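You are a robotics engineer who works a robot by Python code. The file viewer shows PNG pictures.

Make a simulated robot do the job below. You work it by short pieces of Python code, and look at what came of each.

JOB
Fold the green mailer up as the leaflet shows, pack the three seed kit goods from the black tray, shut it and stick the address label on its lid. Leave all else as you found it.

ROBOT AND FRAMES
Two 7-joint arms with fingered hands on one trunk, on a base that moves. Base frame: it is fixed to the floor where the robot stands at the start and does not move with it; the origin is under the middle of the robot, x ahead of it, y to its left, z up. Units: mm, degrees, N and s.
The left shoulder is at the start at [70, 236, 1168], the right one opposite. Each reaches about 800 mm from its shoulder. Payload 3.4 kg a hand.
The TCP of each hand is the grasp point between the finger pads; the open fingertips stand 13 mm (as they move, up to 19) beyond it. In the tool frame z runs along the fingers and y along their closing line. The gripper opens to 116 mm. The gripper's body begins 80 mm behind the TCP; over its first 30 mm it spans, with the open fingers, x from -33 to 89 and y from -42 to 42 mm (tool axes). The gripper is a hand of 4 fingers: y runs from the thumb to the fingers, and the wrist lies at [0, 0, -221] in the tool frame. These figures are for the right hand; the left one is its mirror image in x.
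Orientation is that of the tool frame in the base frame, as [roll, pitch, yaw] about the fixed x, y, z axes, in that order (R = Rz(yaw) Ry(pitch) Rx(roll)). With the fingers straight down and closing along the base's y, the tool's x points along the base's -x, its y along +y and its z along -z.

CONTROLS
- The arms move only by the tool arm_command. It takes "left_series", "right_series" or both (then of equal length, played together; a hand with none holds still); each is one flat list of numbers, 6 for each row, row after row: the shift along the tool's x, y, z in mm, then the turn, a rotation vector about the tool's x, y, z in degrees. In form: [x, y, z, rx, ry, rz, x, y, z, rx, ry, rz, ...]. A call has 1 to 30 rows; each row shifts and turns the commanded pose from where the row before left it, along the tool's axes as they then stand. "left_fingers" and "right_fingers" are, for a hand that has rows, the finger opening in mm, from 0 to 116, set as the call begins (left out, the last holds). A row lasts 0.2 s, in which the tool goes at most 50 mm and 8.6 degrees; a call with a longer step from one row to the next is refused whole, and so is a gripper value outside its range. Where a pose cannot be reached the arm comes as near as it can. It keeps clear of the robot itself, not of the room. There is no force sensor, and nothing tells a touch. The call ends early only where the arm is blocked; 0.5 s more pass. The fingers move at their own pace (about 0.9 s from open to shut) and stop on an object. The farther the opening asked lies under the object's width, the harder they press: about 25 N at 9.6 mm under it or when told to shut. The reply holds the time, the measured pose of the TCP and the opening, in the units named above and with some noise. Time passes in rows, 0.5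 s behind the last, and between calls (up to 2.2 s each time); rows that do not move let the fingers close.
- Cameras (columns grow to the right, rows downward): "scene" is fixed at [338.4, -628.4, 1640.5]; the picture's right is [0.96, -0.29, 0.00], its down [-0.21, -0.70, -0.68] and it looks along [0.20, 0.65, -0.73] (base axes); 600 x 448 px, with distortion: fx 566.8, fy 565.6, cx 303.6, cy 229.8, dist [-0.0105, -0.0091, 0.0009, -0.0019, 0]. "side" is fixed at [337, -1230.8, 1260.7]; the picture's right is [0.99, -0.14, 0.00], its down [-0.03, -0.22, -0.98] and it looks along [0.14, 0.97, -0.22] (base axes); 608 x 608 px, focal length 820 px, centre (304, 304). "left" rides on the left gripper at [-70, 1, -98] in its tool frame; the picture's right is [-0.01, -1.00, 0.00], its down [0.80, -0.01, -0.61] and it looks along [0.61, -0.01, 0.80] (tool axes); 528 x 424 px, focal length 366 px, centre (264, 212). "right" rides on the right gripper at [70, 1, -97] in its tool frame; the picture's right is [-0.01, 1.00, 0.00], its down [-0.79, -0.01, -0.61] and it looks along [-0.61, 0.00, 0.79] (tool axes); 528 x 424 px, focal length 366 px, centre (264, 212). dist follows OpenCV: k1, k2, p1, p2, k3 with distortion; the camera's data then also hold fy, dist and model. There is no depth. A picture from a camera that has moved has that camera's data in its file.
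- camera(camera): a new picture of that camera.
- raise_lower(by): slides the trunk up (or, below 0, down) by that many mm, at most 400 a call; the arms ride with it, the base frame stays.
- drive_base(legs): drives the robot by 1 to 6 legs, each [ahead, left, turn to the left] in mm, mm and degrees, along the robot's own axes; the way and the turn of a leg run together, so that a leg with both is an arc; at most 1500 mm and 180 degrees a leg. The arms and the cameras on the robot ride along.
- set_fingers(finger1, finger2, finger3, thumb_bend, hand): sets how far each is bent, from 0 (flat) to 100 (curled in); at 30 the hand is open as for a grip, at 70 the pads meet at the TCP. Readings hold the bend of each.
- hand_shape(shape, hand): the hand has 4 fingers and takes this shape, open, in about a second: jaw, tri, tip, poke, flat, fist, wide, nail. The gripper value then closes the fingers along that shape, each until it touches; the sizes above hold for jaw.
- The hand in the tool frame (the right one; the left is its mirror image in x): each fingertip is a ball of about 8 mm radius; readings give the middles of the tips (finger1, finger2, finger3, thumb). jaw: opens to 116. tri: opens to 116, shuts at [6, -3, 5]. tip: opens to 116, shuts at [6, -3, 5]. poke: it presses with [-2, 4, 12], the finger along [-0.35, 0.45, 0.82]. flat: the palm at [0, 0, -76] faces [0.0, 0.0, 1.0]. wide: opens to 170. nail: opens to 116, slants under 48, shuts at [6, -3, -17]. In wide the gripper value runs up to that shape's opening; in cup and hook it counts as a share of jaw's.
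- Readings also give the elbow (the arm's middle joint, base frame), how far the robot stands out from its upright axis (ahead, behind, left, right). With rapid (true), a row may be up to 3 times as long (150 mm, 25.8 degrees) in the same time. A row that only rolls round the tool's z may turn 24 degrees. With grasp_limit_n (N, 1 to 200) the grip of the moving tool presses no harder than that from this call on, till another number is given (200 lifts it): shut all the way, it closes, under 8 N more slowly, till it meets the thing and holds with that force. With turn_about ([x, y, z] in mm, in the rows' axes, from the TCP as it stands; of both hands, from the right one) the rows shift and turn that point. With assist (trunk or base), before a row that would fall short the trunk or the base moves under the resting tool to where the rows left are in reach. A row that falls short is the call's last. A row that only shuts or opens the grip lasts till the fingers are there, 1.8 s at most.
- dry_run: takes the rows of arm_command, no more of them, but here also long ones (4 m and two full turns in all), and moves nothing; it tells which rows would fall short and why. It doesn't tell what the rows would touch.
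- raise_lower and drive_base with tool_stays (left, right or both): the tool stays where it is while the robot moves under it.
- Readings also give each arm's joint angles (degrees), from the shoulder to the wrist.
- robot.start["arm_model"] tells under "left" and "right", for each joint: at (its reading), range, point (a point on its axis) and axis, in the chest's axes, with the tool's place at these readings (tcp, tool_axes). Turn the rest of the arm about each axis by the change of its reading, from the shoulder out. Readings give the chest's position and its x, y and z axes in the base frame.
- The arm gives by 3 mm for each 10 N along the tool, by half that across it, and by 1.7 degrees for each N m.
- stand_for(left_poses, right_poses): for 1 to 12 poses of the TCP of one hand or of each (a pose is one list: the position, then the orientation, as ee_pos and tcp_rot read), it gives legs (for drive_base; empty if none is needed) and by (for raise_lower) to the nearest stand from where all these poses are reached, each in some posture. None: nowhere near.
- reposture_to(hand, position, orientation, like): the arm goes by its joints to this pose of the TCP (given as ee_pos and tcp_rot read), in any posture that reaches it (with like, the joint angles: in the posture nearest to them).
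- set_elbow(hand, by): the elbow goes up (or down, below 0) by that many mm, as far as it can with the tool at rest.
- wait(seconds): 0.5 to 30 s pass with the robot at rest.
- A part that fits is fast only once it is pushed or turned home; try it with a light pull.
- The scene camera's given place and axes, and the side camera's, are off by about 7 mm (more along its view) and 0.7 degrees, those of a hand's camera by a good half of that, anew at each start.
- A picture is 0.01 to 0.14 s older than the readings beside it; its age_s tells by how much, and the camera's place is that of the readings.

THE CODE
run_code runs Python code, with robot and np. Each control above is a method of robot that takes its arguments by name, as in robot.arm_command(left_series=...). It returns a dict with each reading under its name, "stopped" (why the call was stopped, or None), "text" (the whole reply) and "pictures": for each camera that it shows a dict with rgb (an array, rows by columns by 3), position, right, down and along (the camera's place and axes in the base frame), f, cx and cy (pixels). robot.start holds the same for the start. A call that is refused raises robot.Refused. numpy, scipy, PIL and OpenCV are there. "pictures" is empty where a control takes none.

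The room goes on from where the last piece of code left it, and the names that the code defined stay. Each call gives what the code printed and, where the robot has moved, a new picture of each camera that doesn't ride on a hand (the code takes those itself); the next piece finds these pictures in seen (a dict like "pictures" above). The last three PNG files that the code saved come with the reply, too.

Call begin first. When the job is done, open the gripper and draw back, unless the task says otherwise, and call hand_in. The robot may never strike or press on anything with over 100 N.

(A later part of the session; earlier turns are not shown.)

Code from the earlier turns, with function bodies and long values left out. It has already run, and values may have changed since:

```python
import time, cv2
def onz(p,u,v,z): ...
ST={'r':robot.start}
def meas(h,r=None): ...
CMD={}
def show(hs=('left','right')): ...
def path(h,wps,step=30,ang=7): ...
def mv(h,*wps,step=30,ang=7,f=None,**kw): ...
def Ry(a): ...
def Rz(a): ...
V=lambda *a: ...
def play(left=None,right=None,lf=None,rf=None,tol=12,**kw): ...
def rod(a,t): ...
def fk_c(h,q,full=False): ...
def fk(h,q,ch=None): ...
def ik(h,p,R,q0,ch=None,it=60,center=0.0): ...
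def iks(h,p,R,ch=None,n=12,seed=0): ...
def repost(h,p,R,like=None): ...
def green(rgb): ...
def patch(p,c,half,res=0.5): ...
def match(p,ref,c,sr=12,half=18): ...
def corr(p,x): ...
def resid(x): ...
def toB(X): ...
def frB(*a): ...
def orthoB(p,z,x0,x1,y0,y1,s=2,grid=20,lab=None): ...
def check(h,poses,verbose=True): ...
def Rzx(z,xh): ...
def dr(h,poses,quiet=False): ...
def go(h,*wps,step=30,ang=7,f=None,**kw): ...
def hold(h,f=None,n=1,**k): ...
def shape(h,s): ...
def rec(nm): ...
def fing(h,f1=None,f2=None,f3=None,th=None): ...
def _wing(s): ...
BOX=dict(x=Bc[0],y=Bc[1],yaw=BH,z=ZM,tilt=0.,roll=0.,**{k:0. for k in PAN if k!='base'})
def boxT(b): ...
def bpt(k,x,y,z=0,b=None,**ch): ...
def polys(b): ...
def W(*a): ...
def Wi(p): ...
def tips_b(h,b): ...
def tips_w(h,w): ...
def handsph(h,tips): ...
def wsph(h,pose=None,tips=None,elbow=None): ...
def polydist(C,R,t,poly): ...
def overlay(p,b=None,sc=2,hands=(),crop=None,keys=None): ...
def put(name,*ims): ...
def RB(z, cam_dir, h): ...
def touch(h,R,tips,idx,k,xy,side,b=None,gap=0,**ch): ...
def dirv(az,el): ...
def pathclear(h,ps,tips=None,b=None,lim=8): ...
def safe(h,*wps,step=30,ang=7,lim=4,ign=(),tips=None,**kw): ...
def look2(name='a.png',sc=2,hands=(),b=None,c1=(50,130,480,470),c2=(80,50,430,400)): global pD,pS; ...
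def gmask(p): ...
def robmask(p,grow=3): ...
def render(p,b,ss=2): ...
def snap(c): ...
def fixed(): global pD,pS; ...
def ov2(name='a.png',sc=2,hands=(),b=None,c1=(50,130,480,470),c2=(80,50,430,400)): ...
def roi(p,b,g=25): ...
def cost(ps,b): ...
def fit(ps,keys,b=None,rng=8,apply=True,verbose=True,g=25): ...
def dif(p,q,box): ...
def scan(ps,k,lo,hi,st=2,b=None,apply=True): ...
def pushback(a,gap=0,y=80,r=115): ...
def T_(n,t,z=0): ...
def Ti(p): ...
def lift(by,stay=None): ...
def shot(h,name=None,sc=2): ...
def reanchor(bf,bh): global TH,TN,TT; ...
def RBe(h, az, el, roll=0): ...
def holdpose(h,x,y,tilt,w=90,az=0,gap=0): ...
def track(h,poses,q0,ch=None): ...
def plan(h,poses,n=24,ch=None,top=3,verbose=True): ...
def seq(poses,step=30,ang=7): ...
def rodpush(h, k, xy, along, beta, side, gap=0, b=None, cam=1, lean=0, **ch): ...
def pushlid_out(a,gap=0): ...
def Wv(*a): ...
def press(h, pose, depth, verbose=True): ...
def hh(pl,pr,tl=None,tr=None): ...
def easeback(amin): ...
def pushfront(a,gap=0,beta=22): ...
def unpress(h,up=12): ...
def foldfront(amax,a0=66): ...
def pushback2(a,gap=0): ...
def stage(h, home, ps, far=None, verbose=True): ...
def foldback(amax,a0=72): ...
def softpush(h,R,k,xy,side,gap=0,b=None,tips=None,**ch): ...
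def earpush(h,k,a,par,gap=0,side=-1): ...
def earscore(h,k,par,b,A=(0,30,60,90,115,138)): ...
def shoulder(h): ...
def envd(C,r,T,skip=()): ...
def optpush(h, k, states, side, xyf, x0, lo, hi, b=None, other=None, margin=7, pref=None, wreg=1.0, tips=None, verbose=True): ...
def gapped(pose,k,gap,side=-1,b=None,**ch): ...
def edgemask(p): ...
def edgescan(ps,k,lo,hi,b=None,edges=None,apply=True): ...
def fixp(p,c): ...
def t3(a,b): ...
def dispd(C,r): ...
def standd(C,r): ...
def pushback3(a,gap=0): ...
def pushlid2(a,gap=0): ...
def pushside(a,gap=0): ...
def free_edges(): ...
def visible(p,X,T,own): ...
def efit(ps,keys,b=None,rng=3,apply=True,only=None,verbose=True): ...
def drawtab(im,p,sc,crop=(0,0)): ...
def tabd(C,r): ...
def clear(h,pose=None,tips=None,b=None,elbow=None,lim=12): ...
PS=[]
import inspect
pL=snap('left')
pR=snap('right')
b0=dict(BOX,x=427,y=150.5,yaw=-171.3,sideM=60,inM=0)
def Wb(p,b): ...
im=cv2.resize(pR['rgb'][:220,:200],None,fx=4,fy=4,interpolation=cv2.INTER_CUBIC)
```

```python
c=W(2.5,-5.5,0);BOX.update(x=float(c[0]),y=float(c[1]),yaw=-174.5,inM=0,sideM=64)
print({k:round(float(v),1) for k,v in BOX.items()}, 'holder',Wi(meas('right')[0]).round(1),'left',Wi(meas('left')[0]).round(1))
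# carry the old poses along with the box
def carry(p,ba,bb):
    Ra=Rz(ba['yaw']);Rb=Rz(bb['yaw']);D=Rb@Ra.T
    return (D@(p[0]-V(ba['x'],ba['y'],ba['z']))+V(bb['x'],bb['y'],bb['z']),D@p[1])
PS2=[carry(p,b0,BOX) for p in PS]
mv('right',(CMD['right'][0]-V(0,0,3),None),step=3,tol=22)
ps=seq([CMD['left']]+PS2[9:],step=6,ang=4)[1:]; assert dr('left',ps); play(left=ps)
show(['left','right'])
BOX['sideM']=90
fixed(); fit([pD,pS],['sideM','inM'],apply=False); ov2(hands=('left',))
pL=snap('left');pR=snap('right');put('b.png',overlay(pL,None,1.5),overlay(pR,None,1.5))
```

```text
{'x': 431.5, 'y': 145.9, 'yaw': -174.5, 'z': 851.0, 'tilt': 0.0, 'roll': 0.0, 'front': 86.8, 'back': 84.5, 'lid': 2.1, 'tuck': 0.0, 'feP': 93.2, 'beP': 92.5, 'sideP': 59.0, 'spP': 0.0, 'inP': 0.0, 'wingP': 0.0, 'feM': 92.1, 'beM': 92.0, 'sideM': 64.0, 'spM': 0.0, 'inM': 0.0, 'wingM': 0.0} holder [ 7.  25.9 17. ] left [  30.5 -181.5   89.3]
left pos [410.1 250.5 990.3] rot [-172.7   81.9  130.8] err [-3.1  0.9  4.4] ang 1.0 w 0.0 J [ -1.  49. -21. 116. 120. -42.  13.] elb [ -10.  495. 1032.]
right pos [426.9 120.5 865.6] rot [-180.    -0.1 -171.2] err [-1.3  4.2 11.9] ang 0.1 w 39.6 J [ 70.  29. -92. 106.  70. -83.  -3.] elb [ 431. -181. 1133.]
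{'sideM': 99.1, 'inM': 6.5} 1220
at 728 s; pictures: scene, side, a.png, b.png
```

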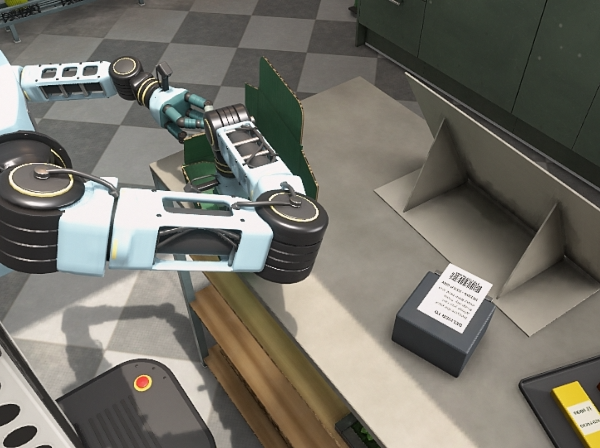

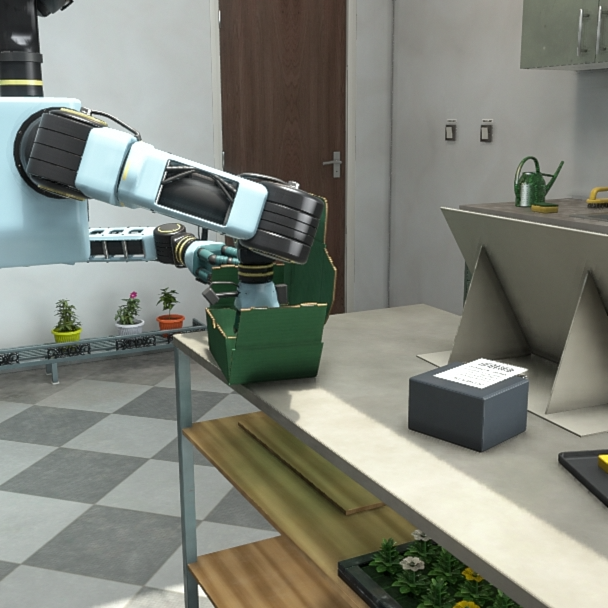

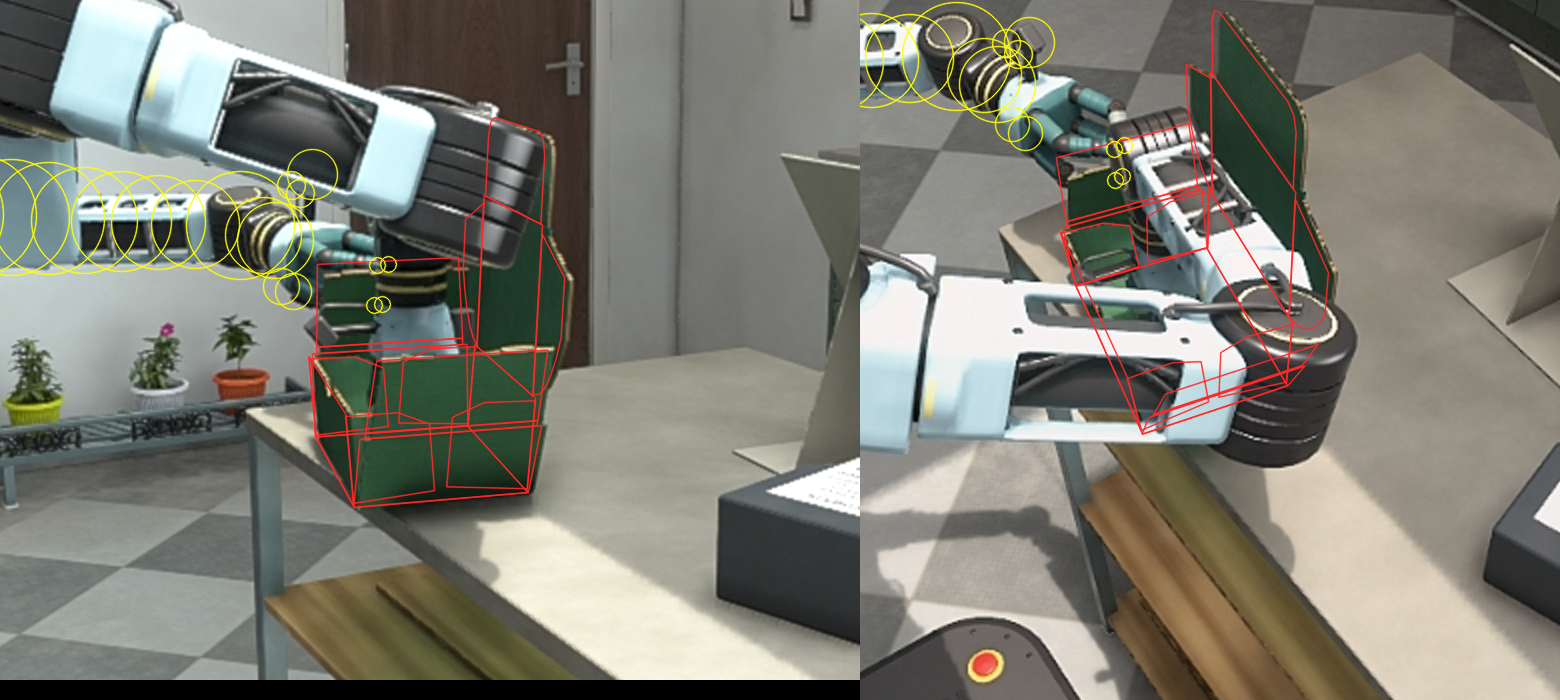

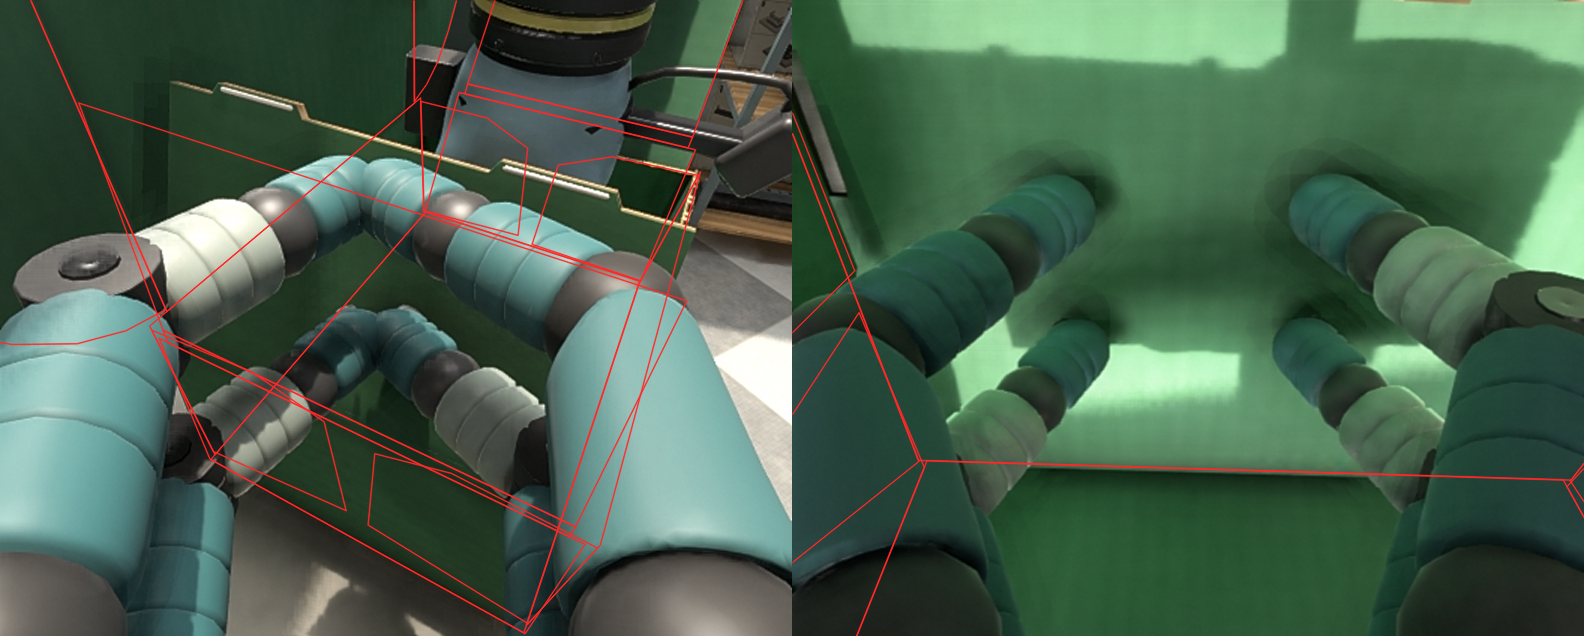

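```python
def rollgeo(th,phi,d1,d2,g1=0,g2=0,frac=0.5):
    u=lambda a:V(-np.cos(np.radians(a)),np.sin(np.radians(a)));n=lambda a:V(-np.sin(np.radians(a)),-np.cos(np.radians(a)))
    A=78.3*u(th);B=A+6*u(th+phi*frac)
    O=A-d1*u(th)+(9+g1)*n(th);I=B+d2*u(th+phi)+(9+g2)*n(th+phi)
    return O,I,A,B
def pinchpose(h,sg,O,I,xb=8,w=None):
    # sg=-1 M side, +1 P side ; O,I in (s,z)
    d=I-O;L=np.linalg.norm(d);e=d/L;z=V(e[1],-e[0])
    to3=lambda v:V(0,-sg*v[0],v[1])
    R=RB(to3(z),V(1,0,0),h);w=L-16 if w is None else w
    tz=tips_w(h,max(w,0))[0,2];m=(O+I)/2-z*tz
    return (W(xb,sg*(107.7-m[0]),m[1]),R),w,np.degrees(np.arctan2(z[1],z[0]))
def rollstate(sg,th,phi,frac=0.5):
    s='P' if sg>0 else 'M';return dict(BOX,**{'side'+s:th,'sp'+s:phi*frac,'in'+s:phi*(1-frac)})
hold_s=wsph('right',elbow=ST['r']['right_elbow'])
def handgap(h,pose,tips,other):
    C,r,N=wsph(h,pose,tips);d=np.linalg.norm(C[:,None]-other[0][None],axis=2)-r[:,None]-other[1][None];i,j=np.unravel_index(d.argmin(),d.shape);return round(float(d.min()),1),N[i],other[2][j]
for phi in range(24,181,12):
    d1=np.interp(phi,[24,120],[38,48]);g1=np.interp(phi,[24,80],[6,0])
    O,I,A,B=rollgeo(90,phi,d1,50,g1);p,w,el=pinchpose('left',-1,O,I);bb=rollstate(-1,90,phi)
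    print(phi,Wi(p[0]).round(),'w',round(w),'el',round(el),clear('left',p,tips_w('left',w),bb,lim=8),handgap('left',p,tips_w('left',w),hold_s),'| holder',clear('right',None,None,bb,lim=10).get('inM'))
```

```text
24 [   8. -114.   88.] w 81 el -17 {'sideM': (6.0, 'tip2-'), 'inM': (-0.0, 'tip0-')} (67.0, 'tip1', 'palm') | holder None
36 [   8. -107.   86.] w 82 el -23 {'sideM': (4.7, 'tip3-'), 'inM': (0.0, 'tip0-')} (56.6, 'tip1', 'palm') | holder None
48 [   8. -102.   83.] w 82 el -28 {'feM': (7.8, 'tip3-'), 'sideM': (3.4, 'tip2-'), 'inM': (0.0, 'tip0-')} (46.9, 'tip1', 'palm') | holder None
60 [  8. -97.  79.] w 80 el -34 {'feM': (6.5, 'tip3-'), 'beM': (7.1, 'tip2-'), 'sideM': (2.1, 'tip3-'), 'inM': (-0.0, 'tip0-')} (38.6, 'tip1', 'palm') | holder None
72 [  8. -93.  74.] w 76 el -39 {'feM': (5.2, 'tip3-'), 'beM': (5.8, 'tip2-'), 'sideM': (0.9, 'tip2-'), 'inM': (0.0, 'tip0-')} (32.3, 'tip1', 'palm') | holder None
84 [  8. -89.  69.] w 72 el -45 {'feM': (4.4, 'tip3-'), 'beM': (4.9, 'tip2-'), 'sideM': (-0.0, 'tip3-'), 'inM': (-0.0, 'tip0-')} (27.8, 'tip1', 'prox1') | holder (8.1, 'prox1+')
96 [  8. -88.  63.] w 67 el -50 {'feM': (4.4, 'tip3-'), 'beM': (4.9, 'tip2-'), 'sideM': (-0.0, 'tip3-'), 'inM': (0.0, 'tip0-')} (20.8, 'tip1', 'prox1') | holder (0.7, 'prox1+')
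108 [  8. -87.  57.] w 61 el -56 {'feM': (4.4, 'tip3-'), 'beM': (4.9, 'tip2-'), 'sideM': (-0.0, 'tip3-'), 'inM': (0.0, 'tip0-')} (15.6, 'tip1', 'prox1') | holder (-4.5, 'prox1+')
120 [  8. -88.  52.] w 55 el -61 {'feM': (4.4, 'tip3-'), 'beM': (4.9, 'tip2-'), 'sideM': (-0.0, 'tip2-'), 'inM': (0.0, 'tip0-')} (13.1, 'tip1', 'prox1') | holder (5.0, 'mid1-')
132 [  8. -90.  47.] w 46 el -68 {'feM': (4.4, 'tip3-'), 'beM': (4.9, 'tip2-'), 'sideM': (-0.0, 'tip2-'), 'inM': (0.0, 'tip0-')} (15.9, 'tip1', 'prox1') | holder None
144 [  8. -92.  42.] w 37 el -74 {'feM': (4.4, 'tip3-'), 'beM': (4.9, 'tip2-'), 'sideM': (-0.0, 'tip3-'), 'inM': (0.0, 'tip0-')} (19.4, 'mid1', 'prox1') | holder None
156 [  8. -96.  39.] w 28 el -81 {'feM': (4.4, 'tip3-'), 'beM': (4.9, 'tip2-'), 'sideM': (-0.0, 'tip3-'), 'inM': (-0.0, 'tip1-')} (20.8, 'mid1', 'prox1') | holder None
168 [   8. -100.   36.] w 18 el -87 {'feM': (4.4, 'tip3-'), 'beM': (4.9, 'tip2-'), 'sideM': (-0.0, 'tip2-'), 'inM': (0.0, 'tip0-')} (19.3, 'prox1', 'prox1') | holder None
180 [   8. -104.   34.] w 8 el -95 {'feM': (1.6, 'tip0+'), 'beM': (1.1, 'tip1+'), 'sideM': (-0.0, 'tip2-'), 'inM': (-0.0, 'tip1-')} (2.3, 'wrist', 'wrist') | holder None
at 728 s; pictures: none, as the robot has not moved
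```

```python
ps=seq([CMD['left'],PS2[10],PS2[9],PS2[8]],step=8,ang=4)[1:]
ps+=seq([PS2[8],(PS2[8][0]+Wv(15,-40,5),PS2[8][1])],step=10)[1:]
assert dr('left',ps); play(left=ps)
BOX.update(sideM=58,inM=2)
unpress('right',6)
fixed(); fit([pD,pS],['sideM','inM']); ov2(hands=('left',))
pL=snap('left');pR=snap('right');put('b.png',overlay(pL,None,1.5),overlay(pR,None,1.5))
for y,w in [(42,40),(45,30),(48,20)]:
    hp=holdpose('right',4,y,0,w=w)
    print(y,w,clear('right',hp,tips_w('right',w),rollstate(-1,90,108),lim=14))
```

```text
{'sideM': 63.8, 'inM': 6.4} 1224
42 40 {'base': (0.7, 'tip0+'), 'feP': (-0.2, 'prox3+'), 'beP': (-0.0, 'prox2+'), 'inM': (12.5, 'prox1-'), 'table': (2.7, 'tip0')}
45 30 {'base': (0.7, 'tip0+'), 'feP': (-0.7, 'prox3+'), 'beP': (-0.4, 'prox2+'), 'table': (2.7, 'tip0')}
48 20 {'base': (0.7, 'tip0+'), 'feP': (-0.7, 'prox3+'), 'beP': (-0.5, 'prox2+'), 'table': (2.7, 'tip0')}
at 733 s; pictures: scene, side, a.png, b.png
```

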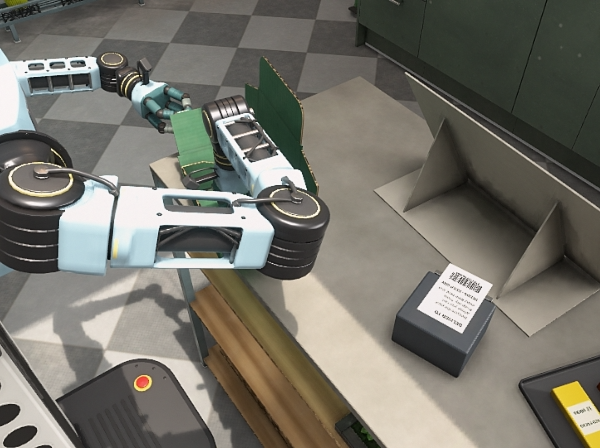

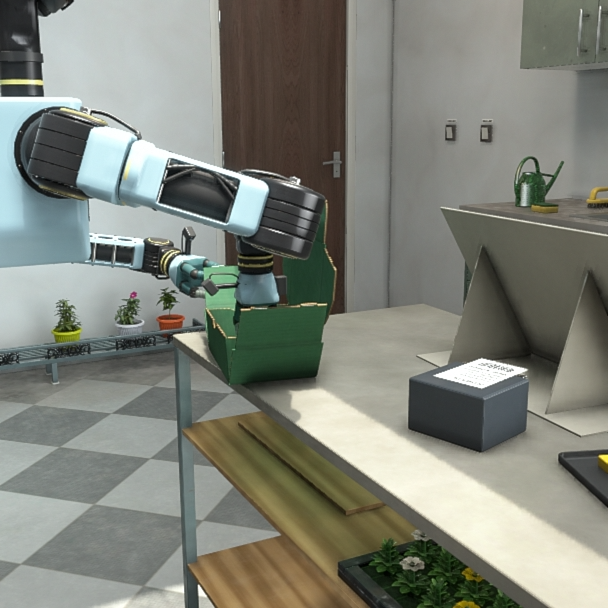

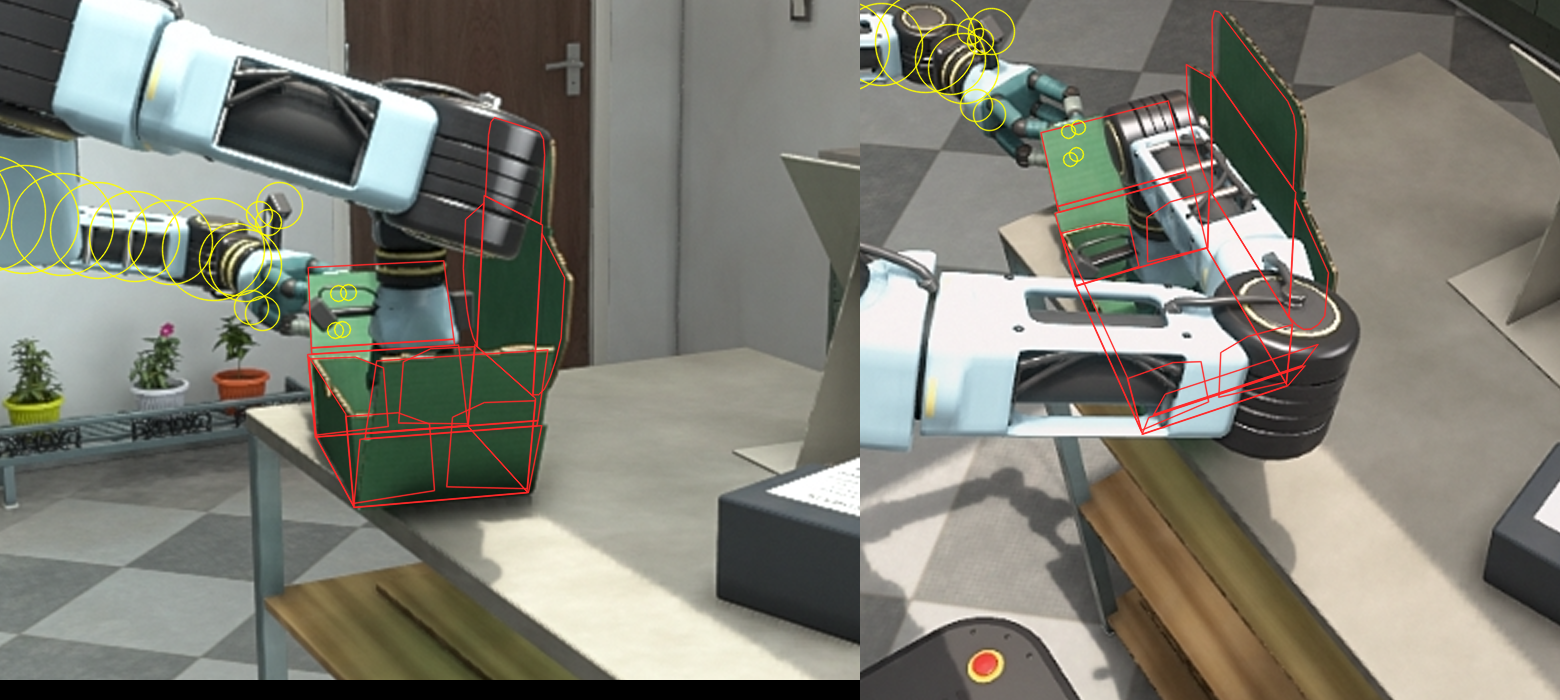

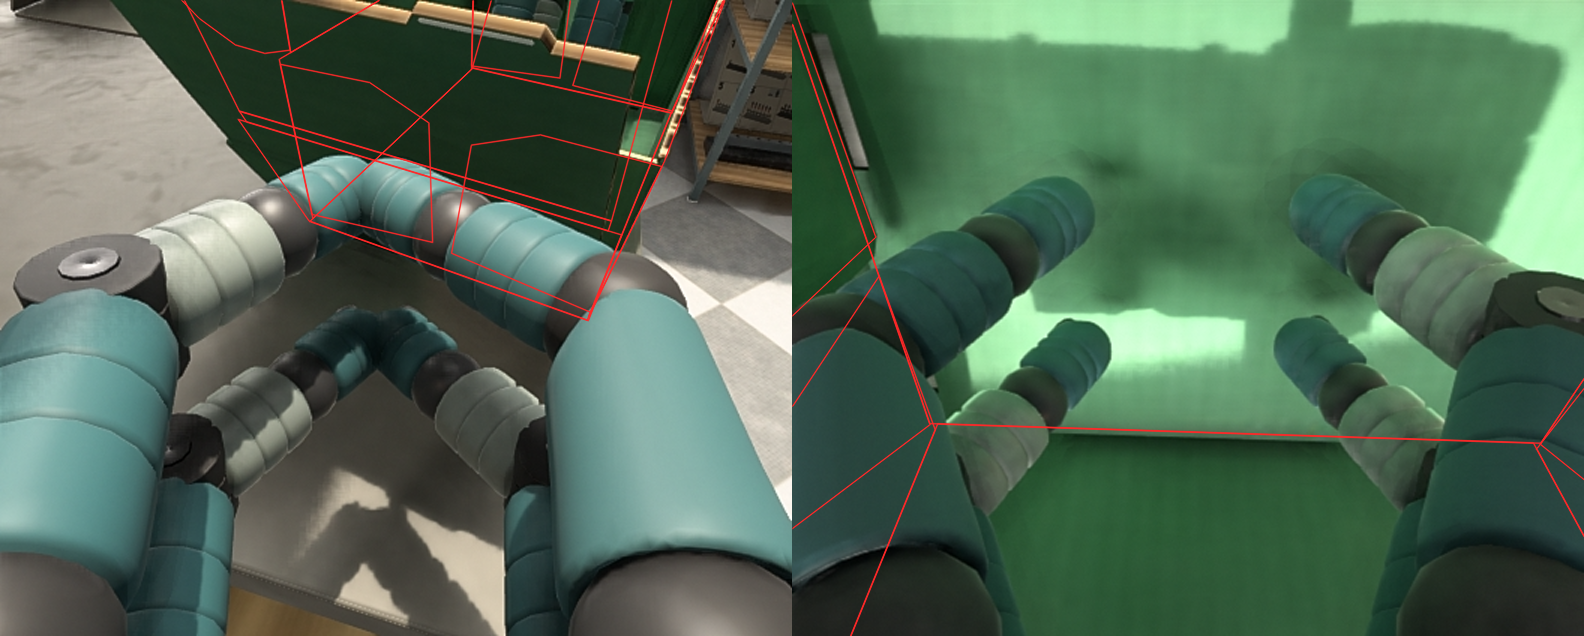

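```python
BOX.update(sideM=62,inM=4)
hpR=holdpose('right',4,39,0,w=40)
go('right',(hpR[0]+V(0,0,6),hpR[1]),step=8);press('right',hpR,13)
hold_s=wsph('right',elbow=ST['r']['right_elbow'])
def pose_from_I(h,sg,I,el,w,xb=8):
    z=V(np.cos(np.radians(el)),np.sin(np.radians(el)));e=V(-z[1],z[0])
    return pinchpose(h,sg,I-e*(w+16),I,xb)[0]
def rollplan(h,sg,th0=62,xb=8,d2=50,verbose=True,other=None):
    L=[]
    for th,phi,g in [(th0,4,30),(th0,4,8),(th0,4,0),(70,10,0),(78,16,0),(85,20,0),(90,24,0)]:
        O,I,A,B=rollgeo(th,phi,38,d2,0,g);el=np.interp(th,[60,90],[-10,-17])
        L.append((pose_from_I(h,sg,I,el,81,xb),81,th,phi,el))
    for phi in list(range(36,181,12)):
        d1=np.interp(phi,[24,120],[38,48]);g1=np.interp(phi,[24,80],[6,0])
        O,I,A,B=rollgeo(90,phi,d1,d2,g1);p,w,el=pinchpose(h,sg,O,I,xb)
        if el<-86:
            z=V(np.cos(np.radians(-86)),np.sin(np.radians(-86)));e=V(-z[1],z[0]);m=(O+I)/2;hl=(I-O)@e/2
            p,w,el=pinchpose(h,sg,m-e*hl,m+e*hl,xb)
        L.append((p,w,90,phi,el))
    if verbose:
        for p,w,th,phi,el in L:
            bb=rollstate(sg,th,phi)
            print(th,phi,Wi(p[0]).round(),'w',round(w),'el',round(el),clear(h,p,tips_w(h,w),bb,lim=4),handgap(h,p,tips_w(h,w),other) if other else '')
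    return L
RL=rollplan('left',-1,other=hold_s)
home=(RL[0][0][0]+Wv(10,-60,30),RL[0][0][1])
ps=path('left',[home])+seq([home]+[r[0] for r in RL])[1:]
print(dr('left',ps), pathclear('left',path('left',[home]),lim=15))
```

```text
right press err [ 1.3 -3.2 12.9] tips [[28.0, 4.0], [28.0, 5.0], [-28.0, 5.0], [-28.0, 5.0]]
62 4 [   8. -217.   58.] w 81 el -10 {'table': (2.0, 'tip2')} (177.1, 'tip0', 'prox0')
62 4 [   8. -197.   67.] w 81 el -10 {} (160.4, 'tip0', 'prox0')
62 4 [   8. -190.   70.] w 81 el -10 {'inM': (0.0, 'tip0-')} (154.6, 'tip0', 'prox0')
70 10 [   8. -169.   81.] w 81 el -12 {'inM': (0.0, 'tip1-')} (138.7, 'tip1', 'palm')
78 16 [   8. -147.   87.] w 81 el -14 {'inM': (-0.0, 'tip0-')} (114.9, 'tip1', 'palm')
85 20 [   8. -128.   89.] w 81 el -16 {'inM': (-0.0, 'tip1-')} (94.8, 'tip0', 'palm')
90 24 [   8. -114.   89.] w 81 el -17 {'inM': (0.0, 'tip1-')} (79.4, 'tip0', 'palm')
90 36 [   8. -107.   86.] w 82 el -23 {'inM': (0.0, 'tip0-')} (69.0, 'tip0', 'palm')
90 48 [   8. -102.   83.] w 82 el -28 {'sideM': (3.4, 'tip2-'), 'inM': (0.0, 'tip0-')} (59.3, 'tip0', 'palm')
90 60 [  8. -97.  79.] w 80 el -34 {'sideM': (2.1, 'tip3-'), 'inM': (-0.0, 'tip0-')} (51.0, 'tip0', 'palm')
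90 72 [  8. -93.  74.] w 76 el -39 {'sideM': (0.9, 'tip2-'), 'inM': (0.0, 'tip0-')} (44.6, 'tip0', 'palm')
90 84 [  8. -89.  69.] w 72 el -45 {'sideM': (-0.0, 'tip3-'), 'inM': (-0.0, 'tip0-')} (37.8, 'tip0', 'prox0')
90 96 [  8. -88.  63.] w 67 el -50 {'sideM': (-0.0, 'tip3-'), 'inM': (0.0, 'tip0-')} (30.5, 'tip0', 'prox0')
90 108 [  8. -87.  57.] w 61 el -56 {'sideM': (-0.0, 'tip3-'), 'inM': (0.0, 'tip0-')} (25.1, 'tip0', 'prox0')
90 120 [  8. -88.  52.] w 55 el -61 {'sideM': (-0.0, 'tip2-'), 'inM': (0.0, 'tip0-')} (23.5, 'tip0', 'prox0')
90 132 [  8. -90.  47.] w 46 el -68 {'sideM': (-0.0, 'tip2-'), 'inM': (0.0, 'tip0-')} (26.8, 'mid0', 'prox0')
90 144 [  8. -92.  42.] w 37 el -74 {'sideM': (-0.0, 'tip3-'), 'inM': (0.0, 'tip0-')} (30.0, 'mid0', 'prox0')
90 156 [  8. -96.  39.] w 28 el -81 {'sideM': (-0.0, 'tip3-'), 'inM': (-0.0, 'tip1-')} (30.6, 'mid0', 'prox0')
90 168 [   8. -100.   36.] w 18 el -86 {'sideM': (-0.0, 'tip3-'), 'inM': (0.1, 'tip1-')} (30.0, 'prox0', 'prox0')
90 180 [   8. -105.   34.] w 8 el -86 {'feM': (1.5, 'tip0+'), 'beM': (1.0, 'tip1+'), 'sideM': (-0.1, 'tip3-'), 'inM': (-0.1, 'tip0-')} (36.7, 'prox0', 'prox0')
True {}
at 736 s; pictures: scene, side
```

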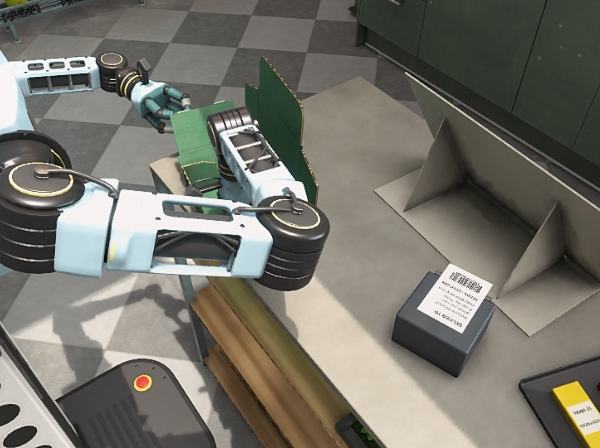

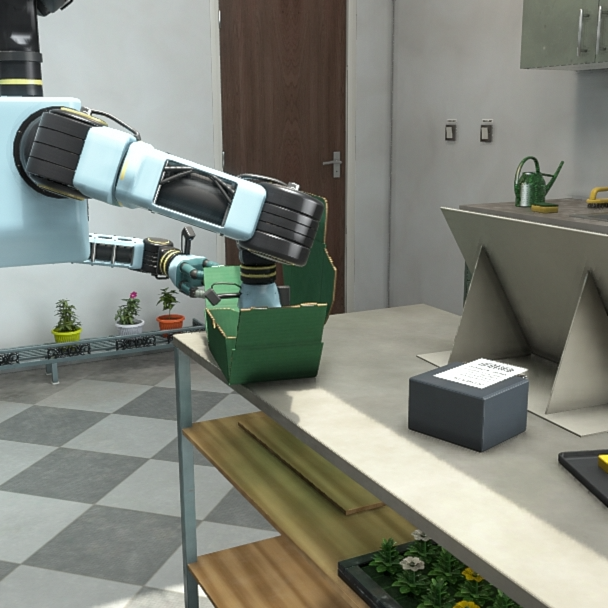

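```python
pre=(RL[1][0][0]+Wv(0,-35,8),RL[1][0][1]);home=(pre[0]+Wv(10,-30,25),pre[1])
safe('left',home,lim=12);hold('left',81,4)
safe('left',pre,lim=6,step=12)
def runroll(h,L,step=6,ang=3):
    i=0
    while i<len(L):
        j=i
        while j+1<len(L) and abs(L[j+1][1]-L[i][1])<3.2: j+=1
        ps=seq([CMD[h]]+[r[0] for r in L[i:j+1]],step=step,ang=ang)[1:]
        w=L[i][1];f=None if abs(w-runroll.w.get(h,-99))<3.2 else w
        if f is not None: runroll.w[h]=f
        play(**{h:ps,h[0]+'f':f})
        print('phi',L[j][3],'w cmd',round(runroll.w[h],1),'w',ST['r'][h+'_gripper_width'],'err',(Rz(BOX['yaw']).T@(meas(h)[0]-CMD[h][0])).round(1))
        i=j+1
runroll.w={'left':81}
runroll('left',RL[1:9])
BOX.update(rollstate(-1,90,48))
fixed(); ov2(hands=('left',))
pL=snap('left');pR=snap('right');put('b.png',overlay(pL,None,1.5),overlay(pR,None,1.5))
```

```text
phi 48 w cmd 81 w 80.5 err [ 1.4 -0.4  5.6]
at 749 s; pictures: scene, side, a.png, b.png
```

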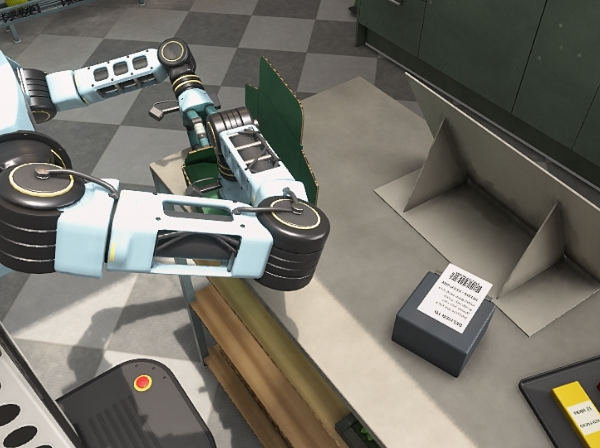

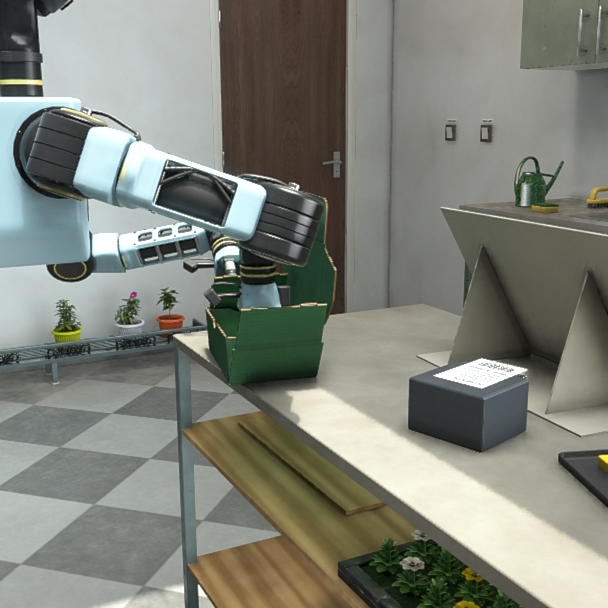

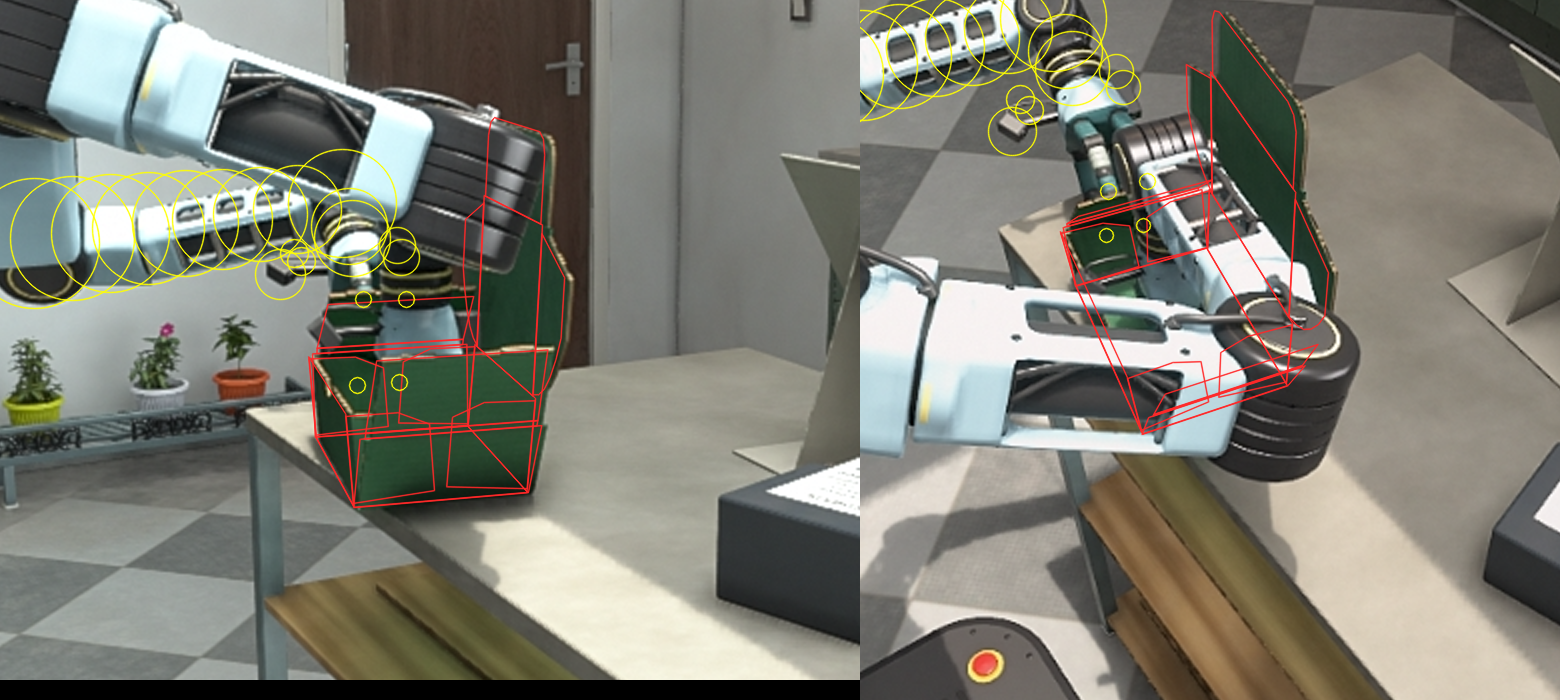

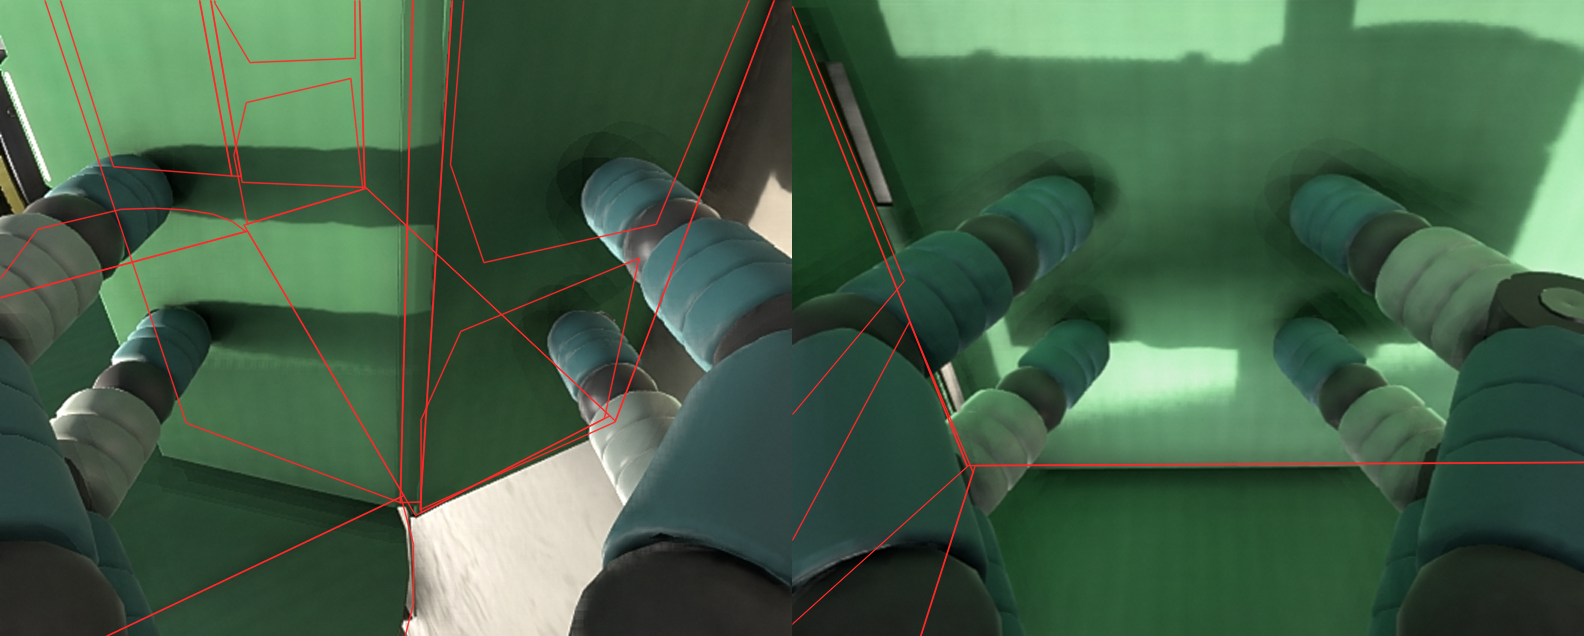

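```python
off=V(0,0,-4)
RL2=[((p[0]+off,p[1]),w-(2 if phi>80 else 0),th,phi,el) for p,w,th,phi,el in RL]
runroll('left',RL2[9:15])
BOX.update(rollstate(-1,90,120))
fixed(); ov2(hands=('left',))
pL=snap('left');pR=snap('right');put('b.png',overlay(pL,None,1.5,keys=['sideM','spM','inM','base']),overlay(pR,None,1.5,keys=['sideM','spM','inM','base']))
print(ST['r']['left_fingertips'])
```

```text
phi 60 w cmd 81 w 82.0 err [ 2.  -0.6  5.8]
phi 72 w cmd 76.4 w 75.9 err [ 2.1 -1.2  6. ]
phi 84 w cmd 70.2 w 74.1 err [ 1.8 -0.6  6.4]
phi 96 w cmd 65.3 w 56.9 err [ 0.8 -1.6  5.8]
phi 108 w cmd 59.5 w 59.2 err [1.2 1.4 6.1]
phi 120 w cmd 52.6 w 49.1 err [0.5 1.  4.7]
[[-19.2, 33.6, 4.0], [19.2, 31.7, 4.6], [18.7, -31.7, 3.6], [-18.9, -32.2, 4.0]]
at 755 s; pictures: scene, side, a.png, b.png
```

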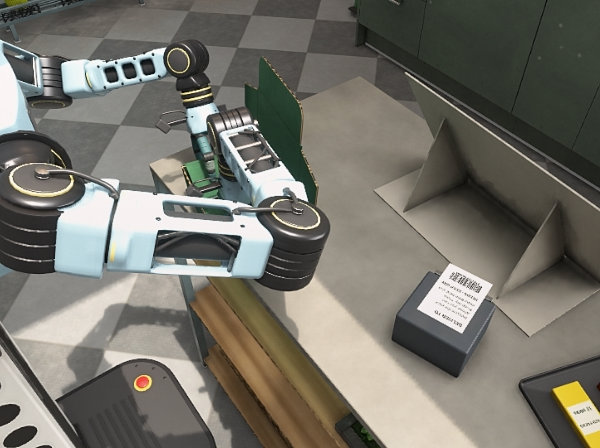

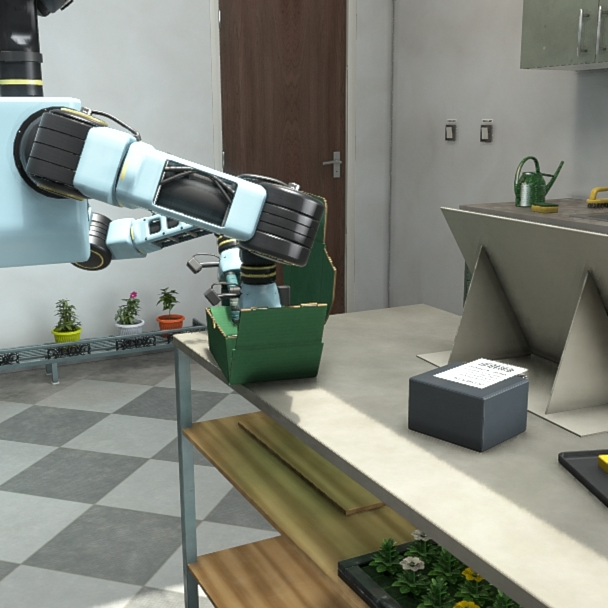

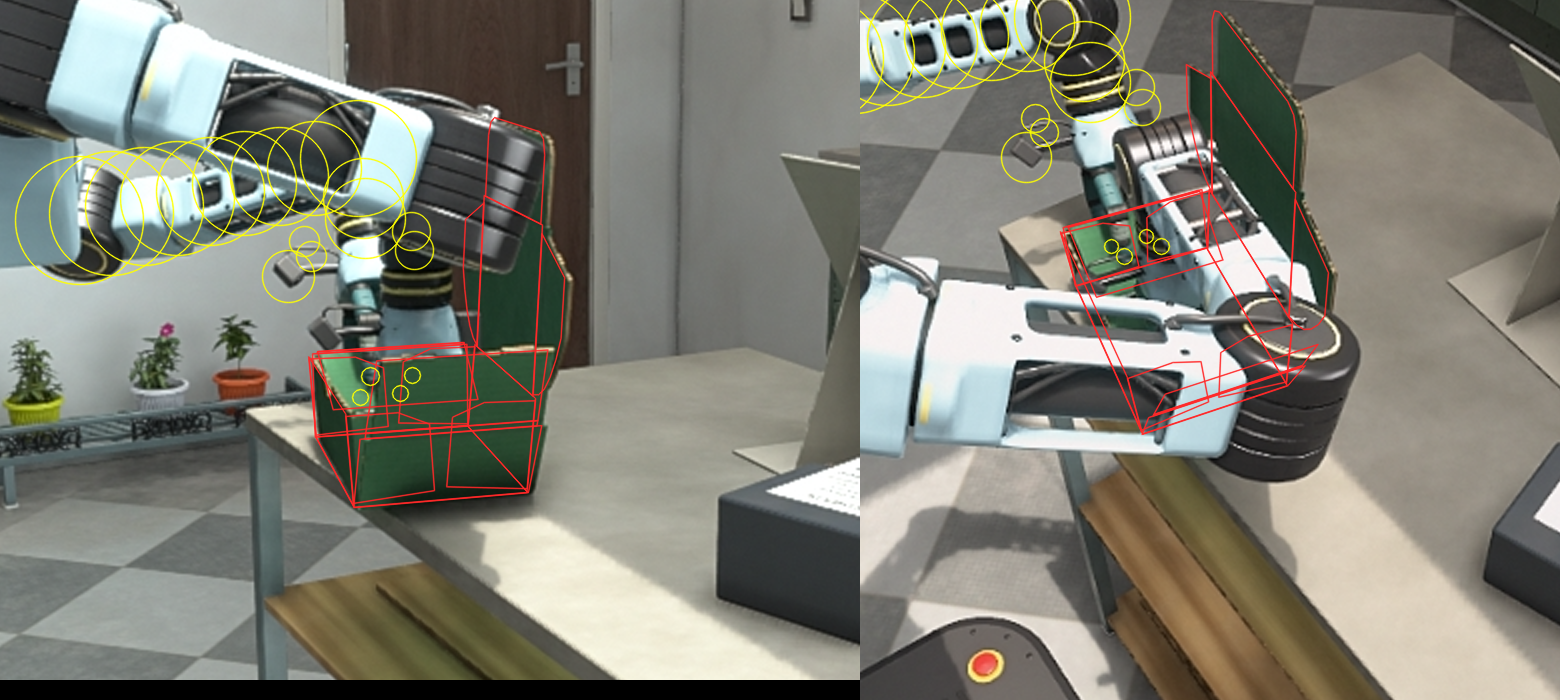

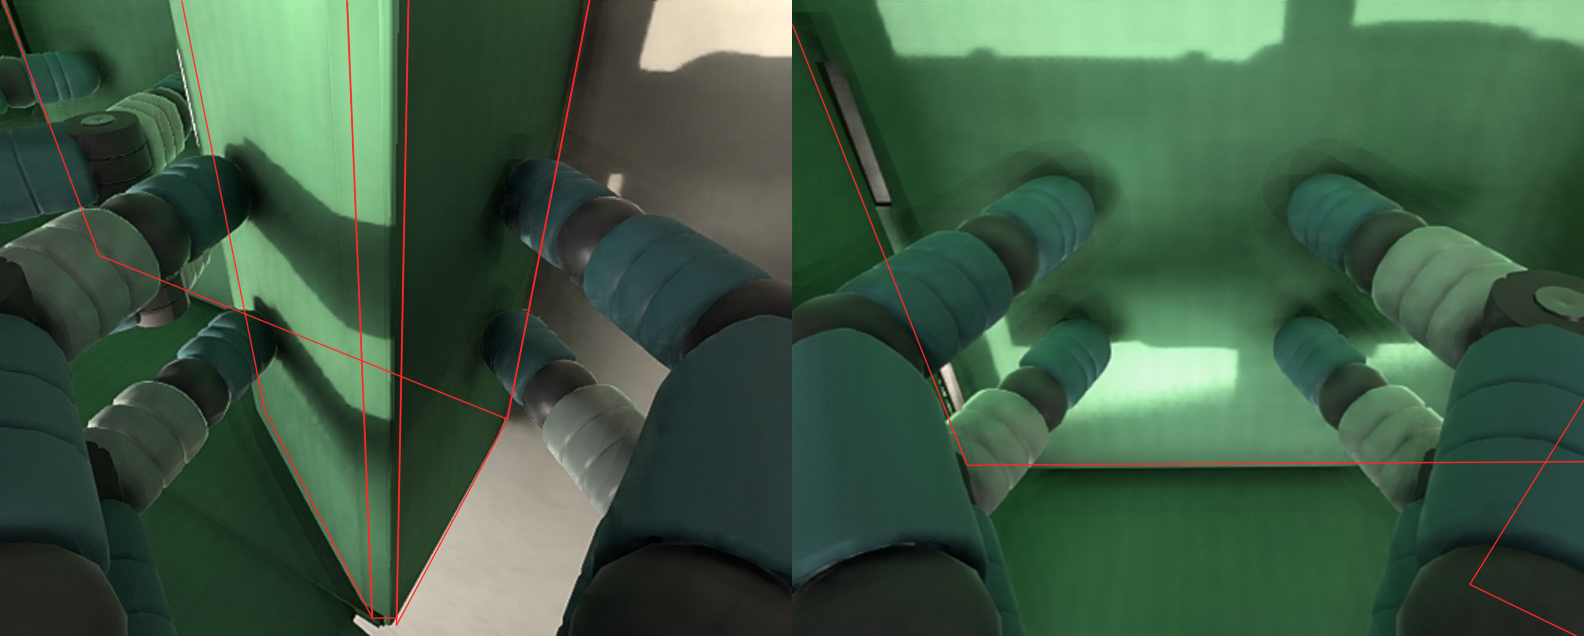

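```python
runroll('left',RL2[15:19])
BOX.update(rollstate(-1,90,168))
pL=snap('left');a=overlay(pL,False,1.5)
print(ST['r']['left_fingertips'])
runroll('left',RL2[19:])
BOX.update(rollstate(-1,90,180))
pL=snap('left');put('b.png',a,overlay(pL,False,1.5))
print(ST['r']['left_fingertips'])
```

```text
phi 132 w cmd 44.3 w 45.2 err [1.2 0.3 6.7]
phi 144 w cmd 35.4 w 32.2 err [ 0.4 -1.4  6.5]
phi 156 w cmd 26.0 w 25.3 err [ 1.3 -0.7  8. ]
phi 168 w cmd 16.2 w 24.4 err [1.7 2.6 8.3]
[[-18.9, 16.1, 1.6], [18.5, 16.4, 2.4], [19.2, -16.4, 2.4], [-18.8, -15.7, 2.6]]
phi 180 w cmd 5.8 w 24.6 err [1.1 7.3 9.3]
[[-20.1, 17.0, 1.9], [18.9, 16.8, 2.9], [18.3, -15.0, 3.0], [-18.2, -14.5, 2.2]]
at 761 s; pictures: scene, side, b.png
```

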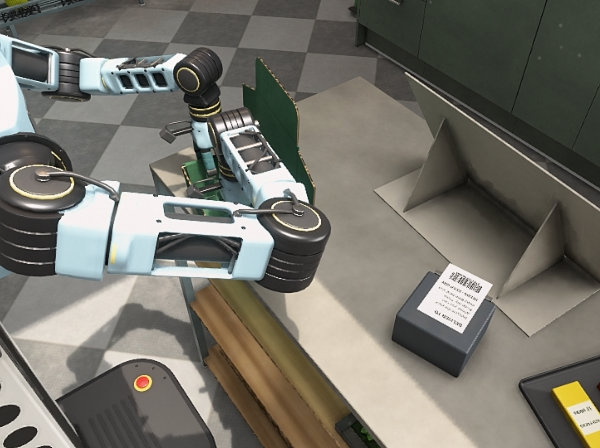

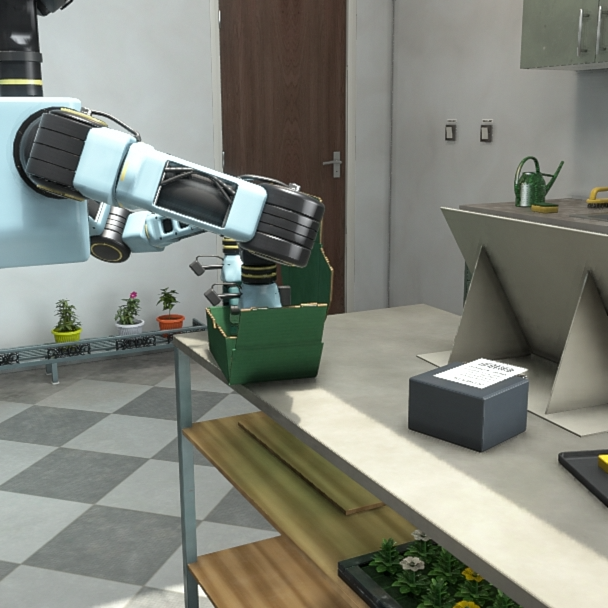

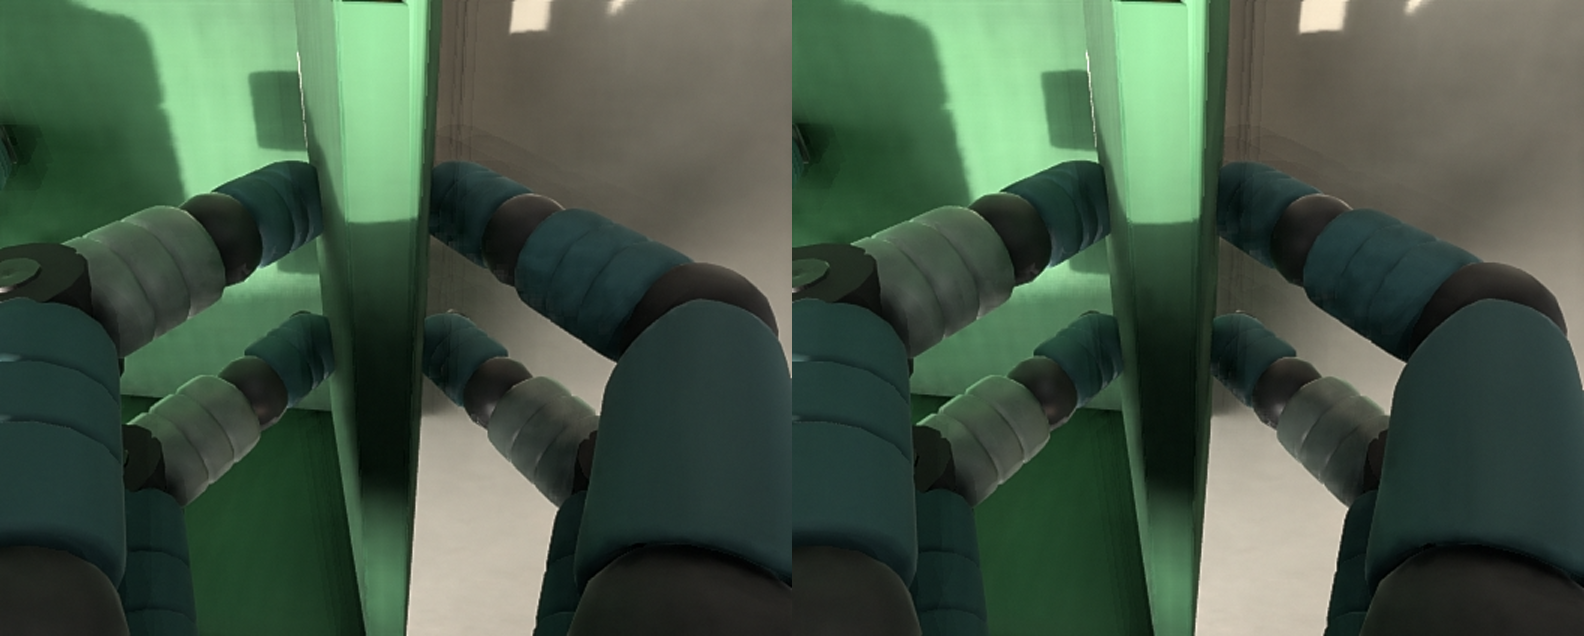

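```python
print(ST['r']['left_bend'],Wi(meas('left')[0]).round(1));show(['left','right'])
P,R=meas('left');print([Wi(P+R@V(*t)).round(1).tolist() for t in ST['r']['left_fingertips']])
for uv in [(1089,52),(1095,135)]:
    print(Wi(onz(pL,(uv[0]-792)/1.5,uv[1]/1.5,854)).round(1))
for uv in [(1120,5),(1188,5),(1150,600),(1195,600)]:
    print('top',Wi(onz(pL,(uv[0]-792)/1.5,uv[1]/1.5,851+80)).round(1))
pR=snap('right')
put('a.png',overlay(pL,None,2,keys=['sideM','spM','inM','base']),overlay(pR,None,2,keys=['sideM','spM','inM','base']))
put('b.png',cv2.resize(pL['rgb'][:200,150:350],None,fx=5,fy=5,interpolation=cv2.INTER_CUBIC))
```

```text
[65.0, 65.0, 66.0, 63.0] [  9.1 -97.8  39.6]
left pos [413.1 242.3 890.6] rot [174.1   0.    5.4] err [-0.4 -7.4  9.3] ang 1.9 w 24.6 J [  42.   26.  -55.  105.   54. -102.  -42.] elb [ 170.  445. 1042.]
right pos [429.9 108.4 867.5] rot [ 179.8   -0.1 -174.3] err [-1.4  1.7 14.8] ang 0.3 w 39.6 J [ 69.  31. -92. 106.  69. -83.  -1.] elb [ 427. -193. 1130.]
[[29.2, -80.7, 39.5], [-9.8, -80.7, 38.4], [-9.2, -112.3, 35.1], [27.3, -112.0, 35.9]]
[ 46.5 -77.3   3. ]
[ 27.9 -76.8   3. ]
top [  66.8 -101.2   80. ]
top [  66.9 -107.2   80. ]
top [ -40.8 -100.1   80. ]
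top [ -38.7 -109.4   80. ]
at 761 s; pictures: b.png
```

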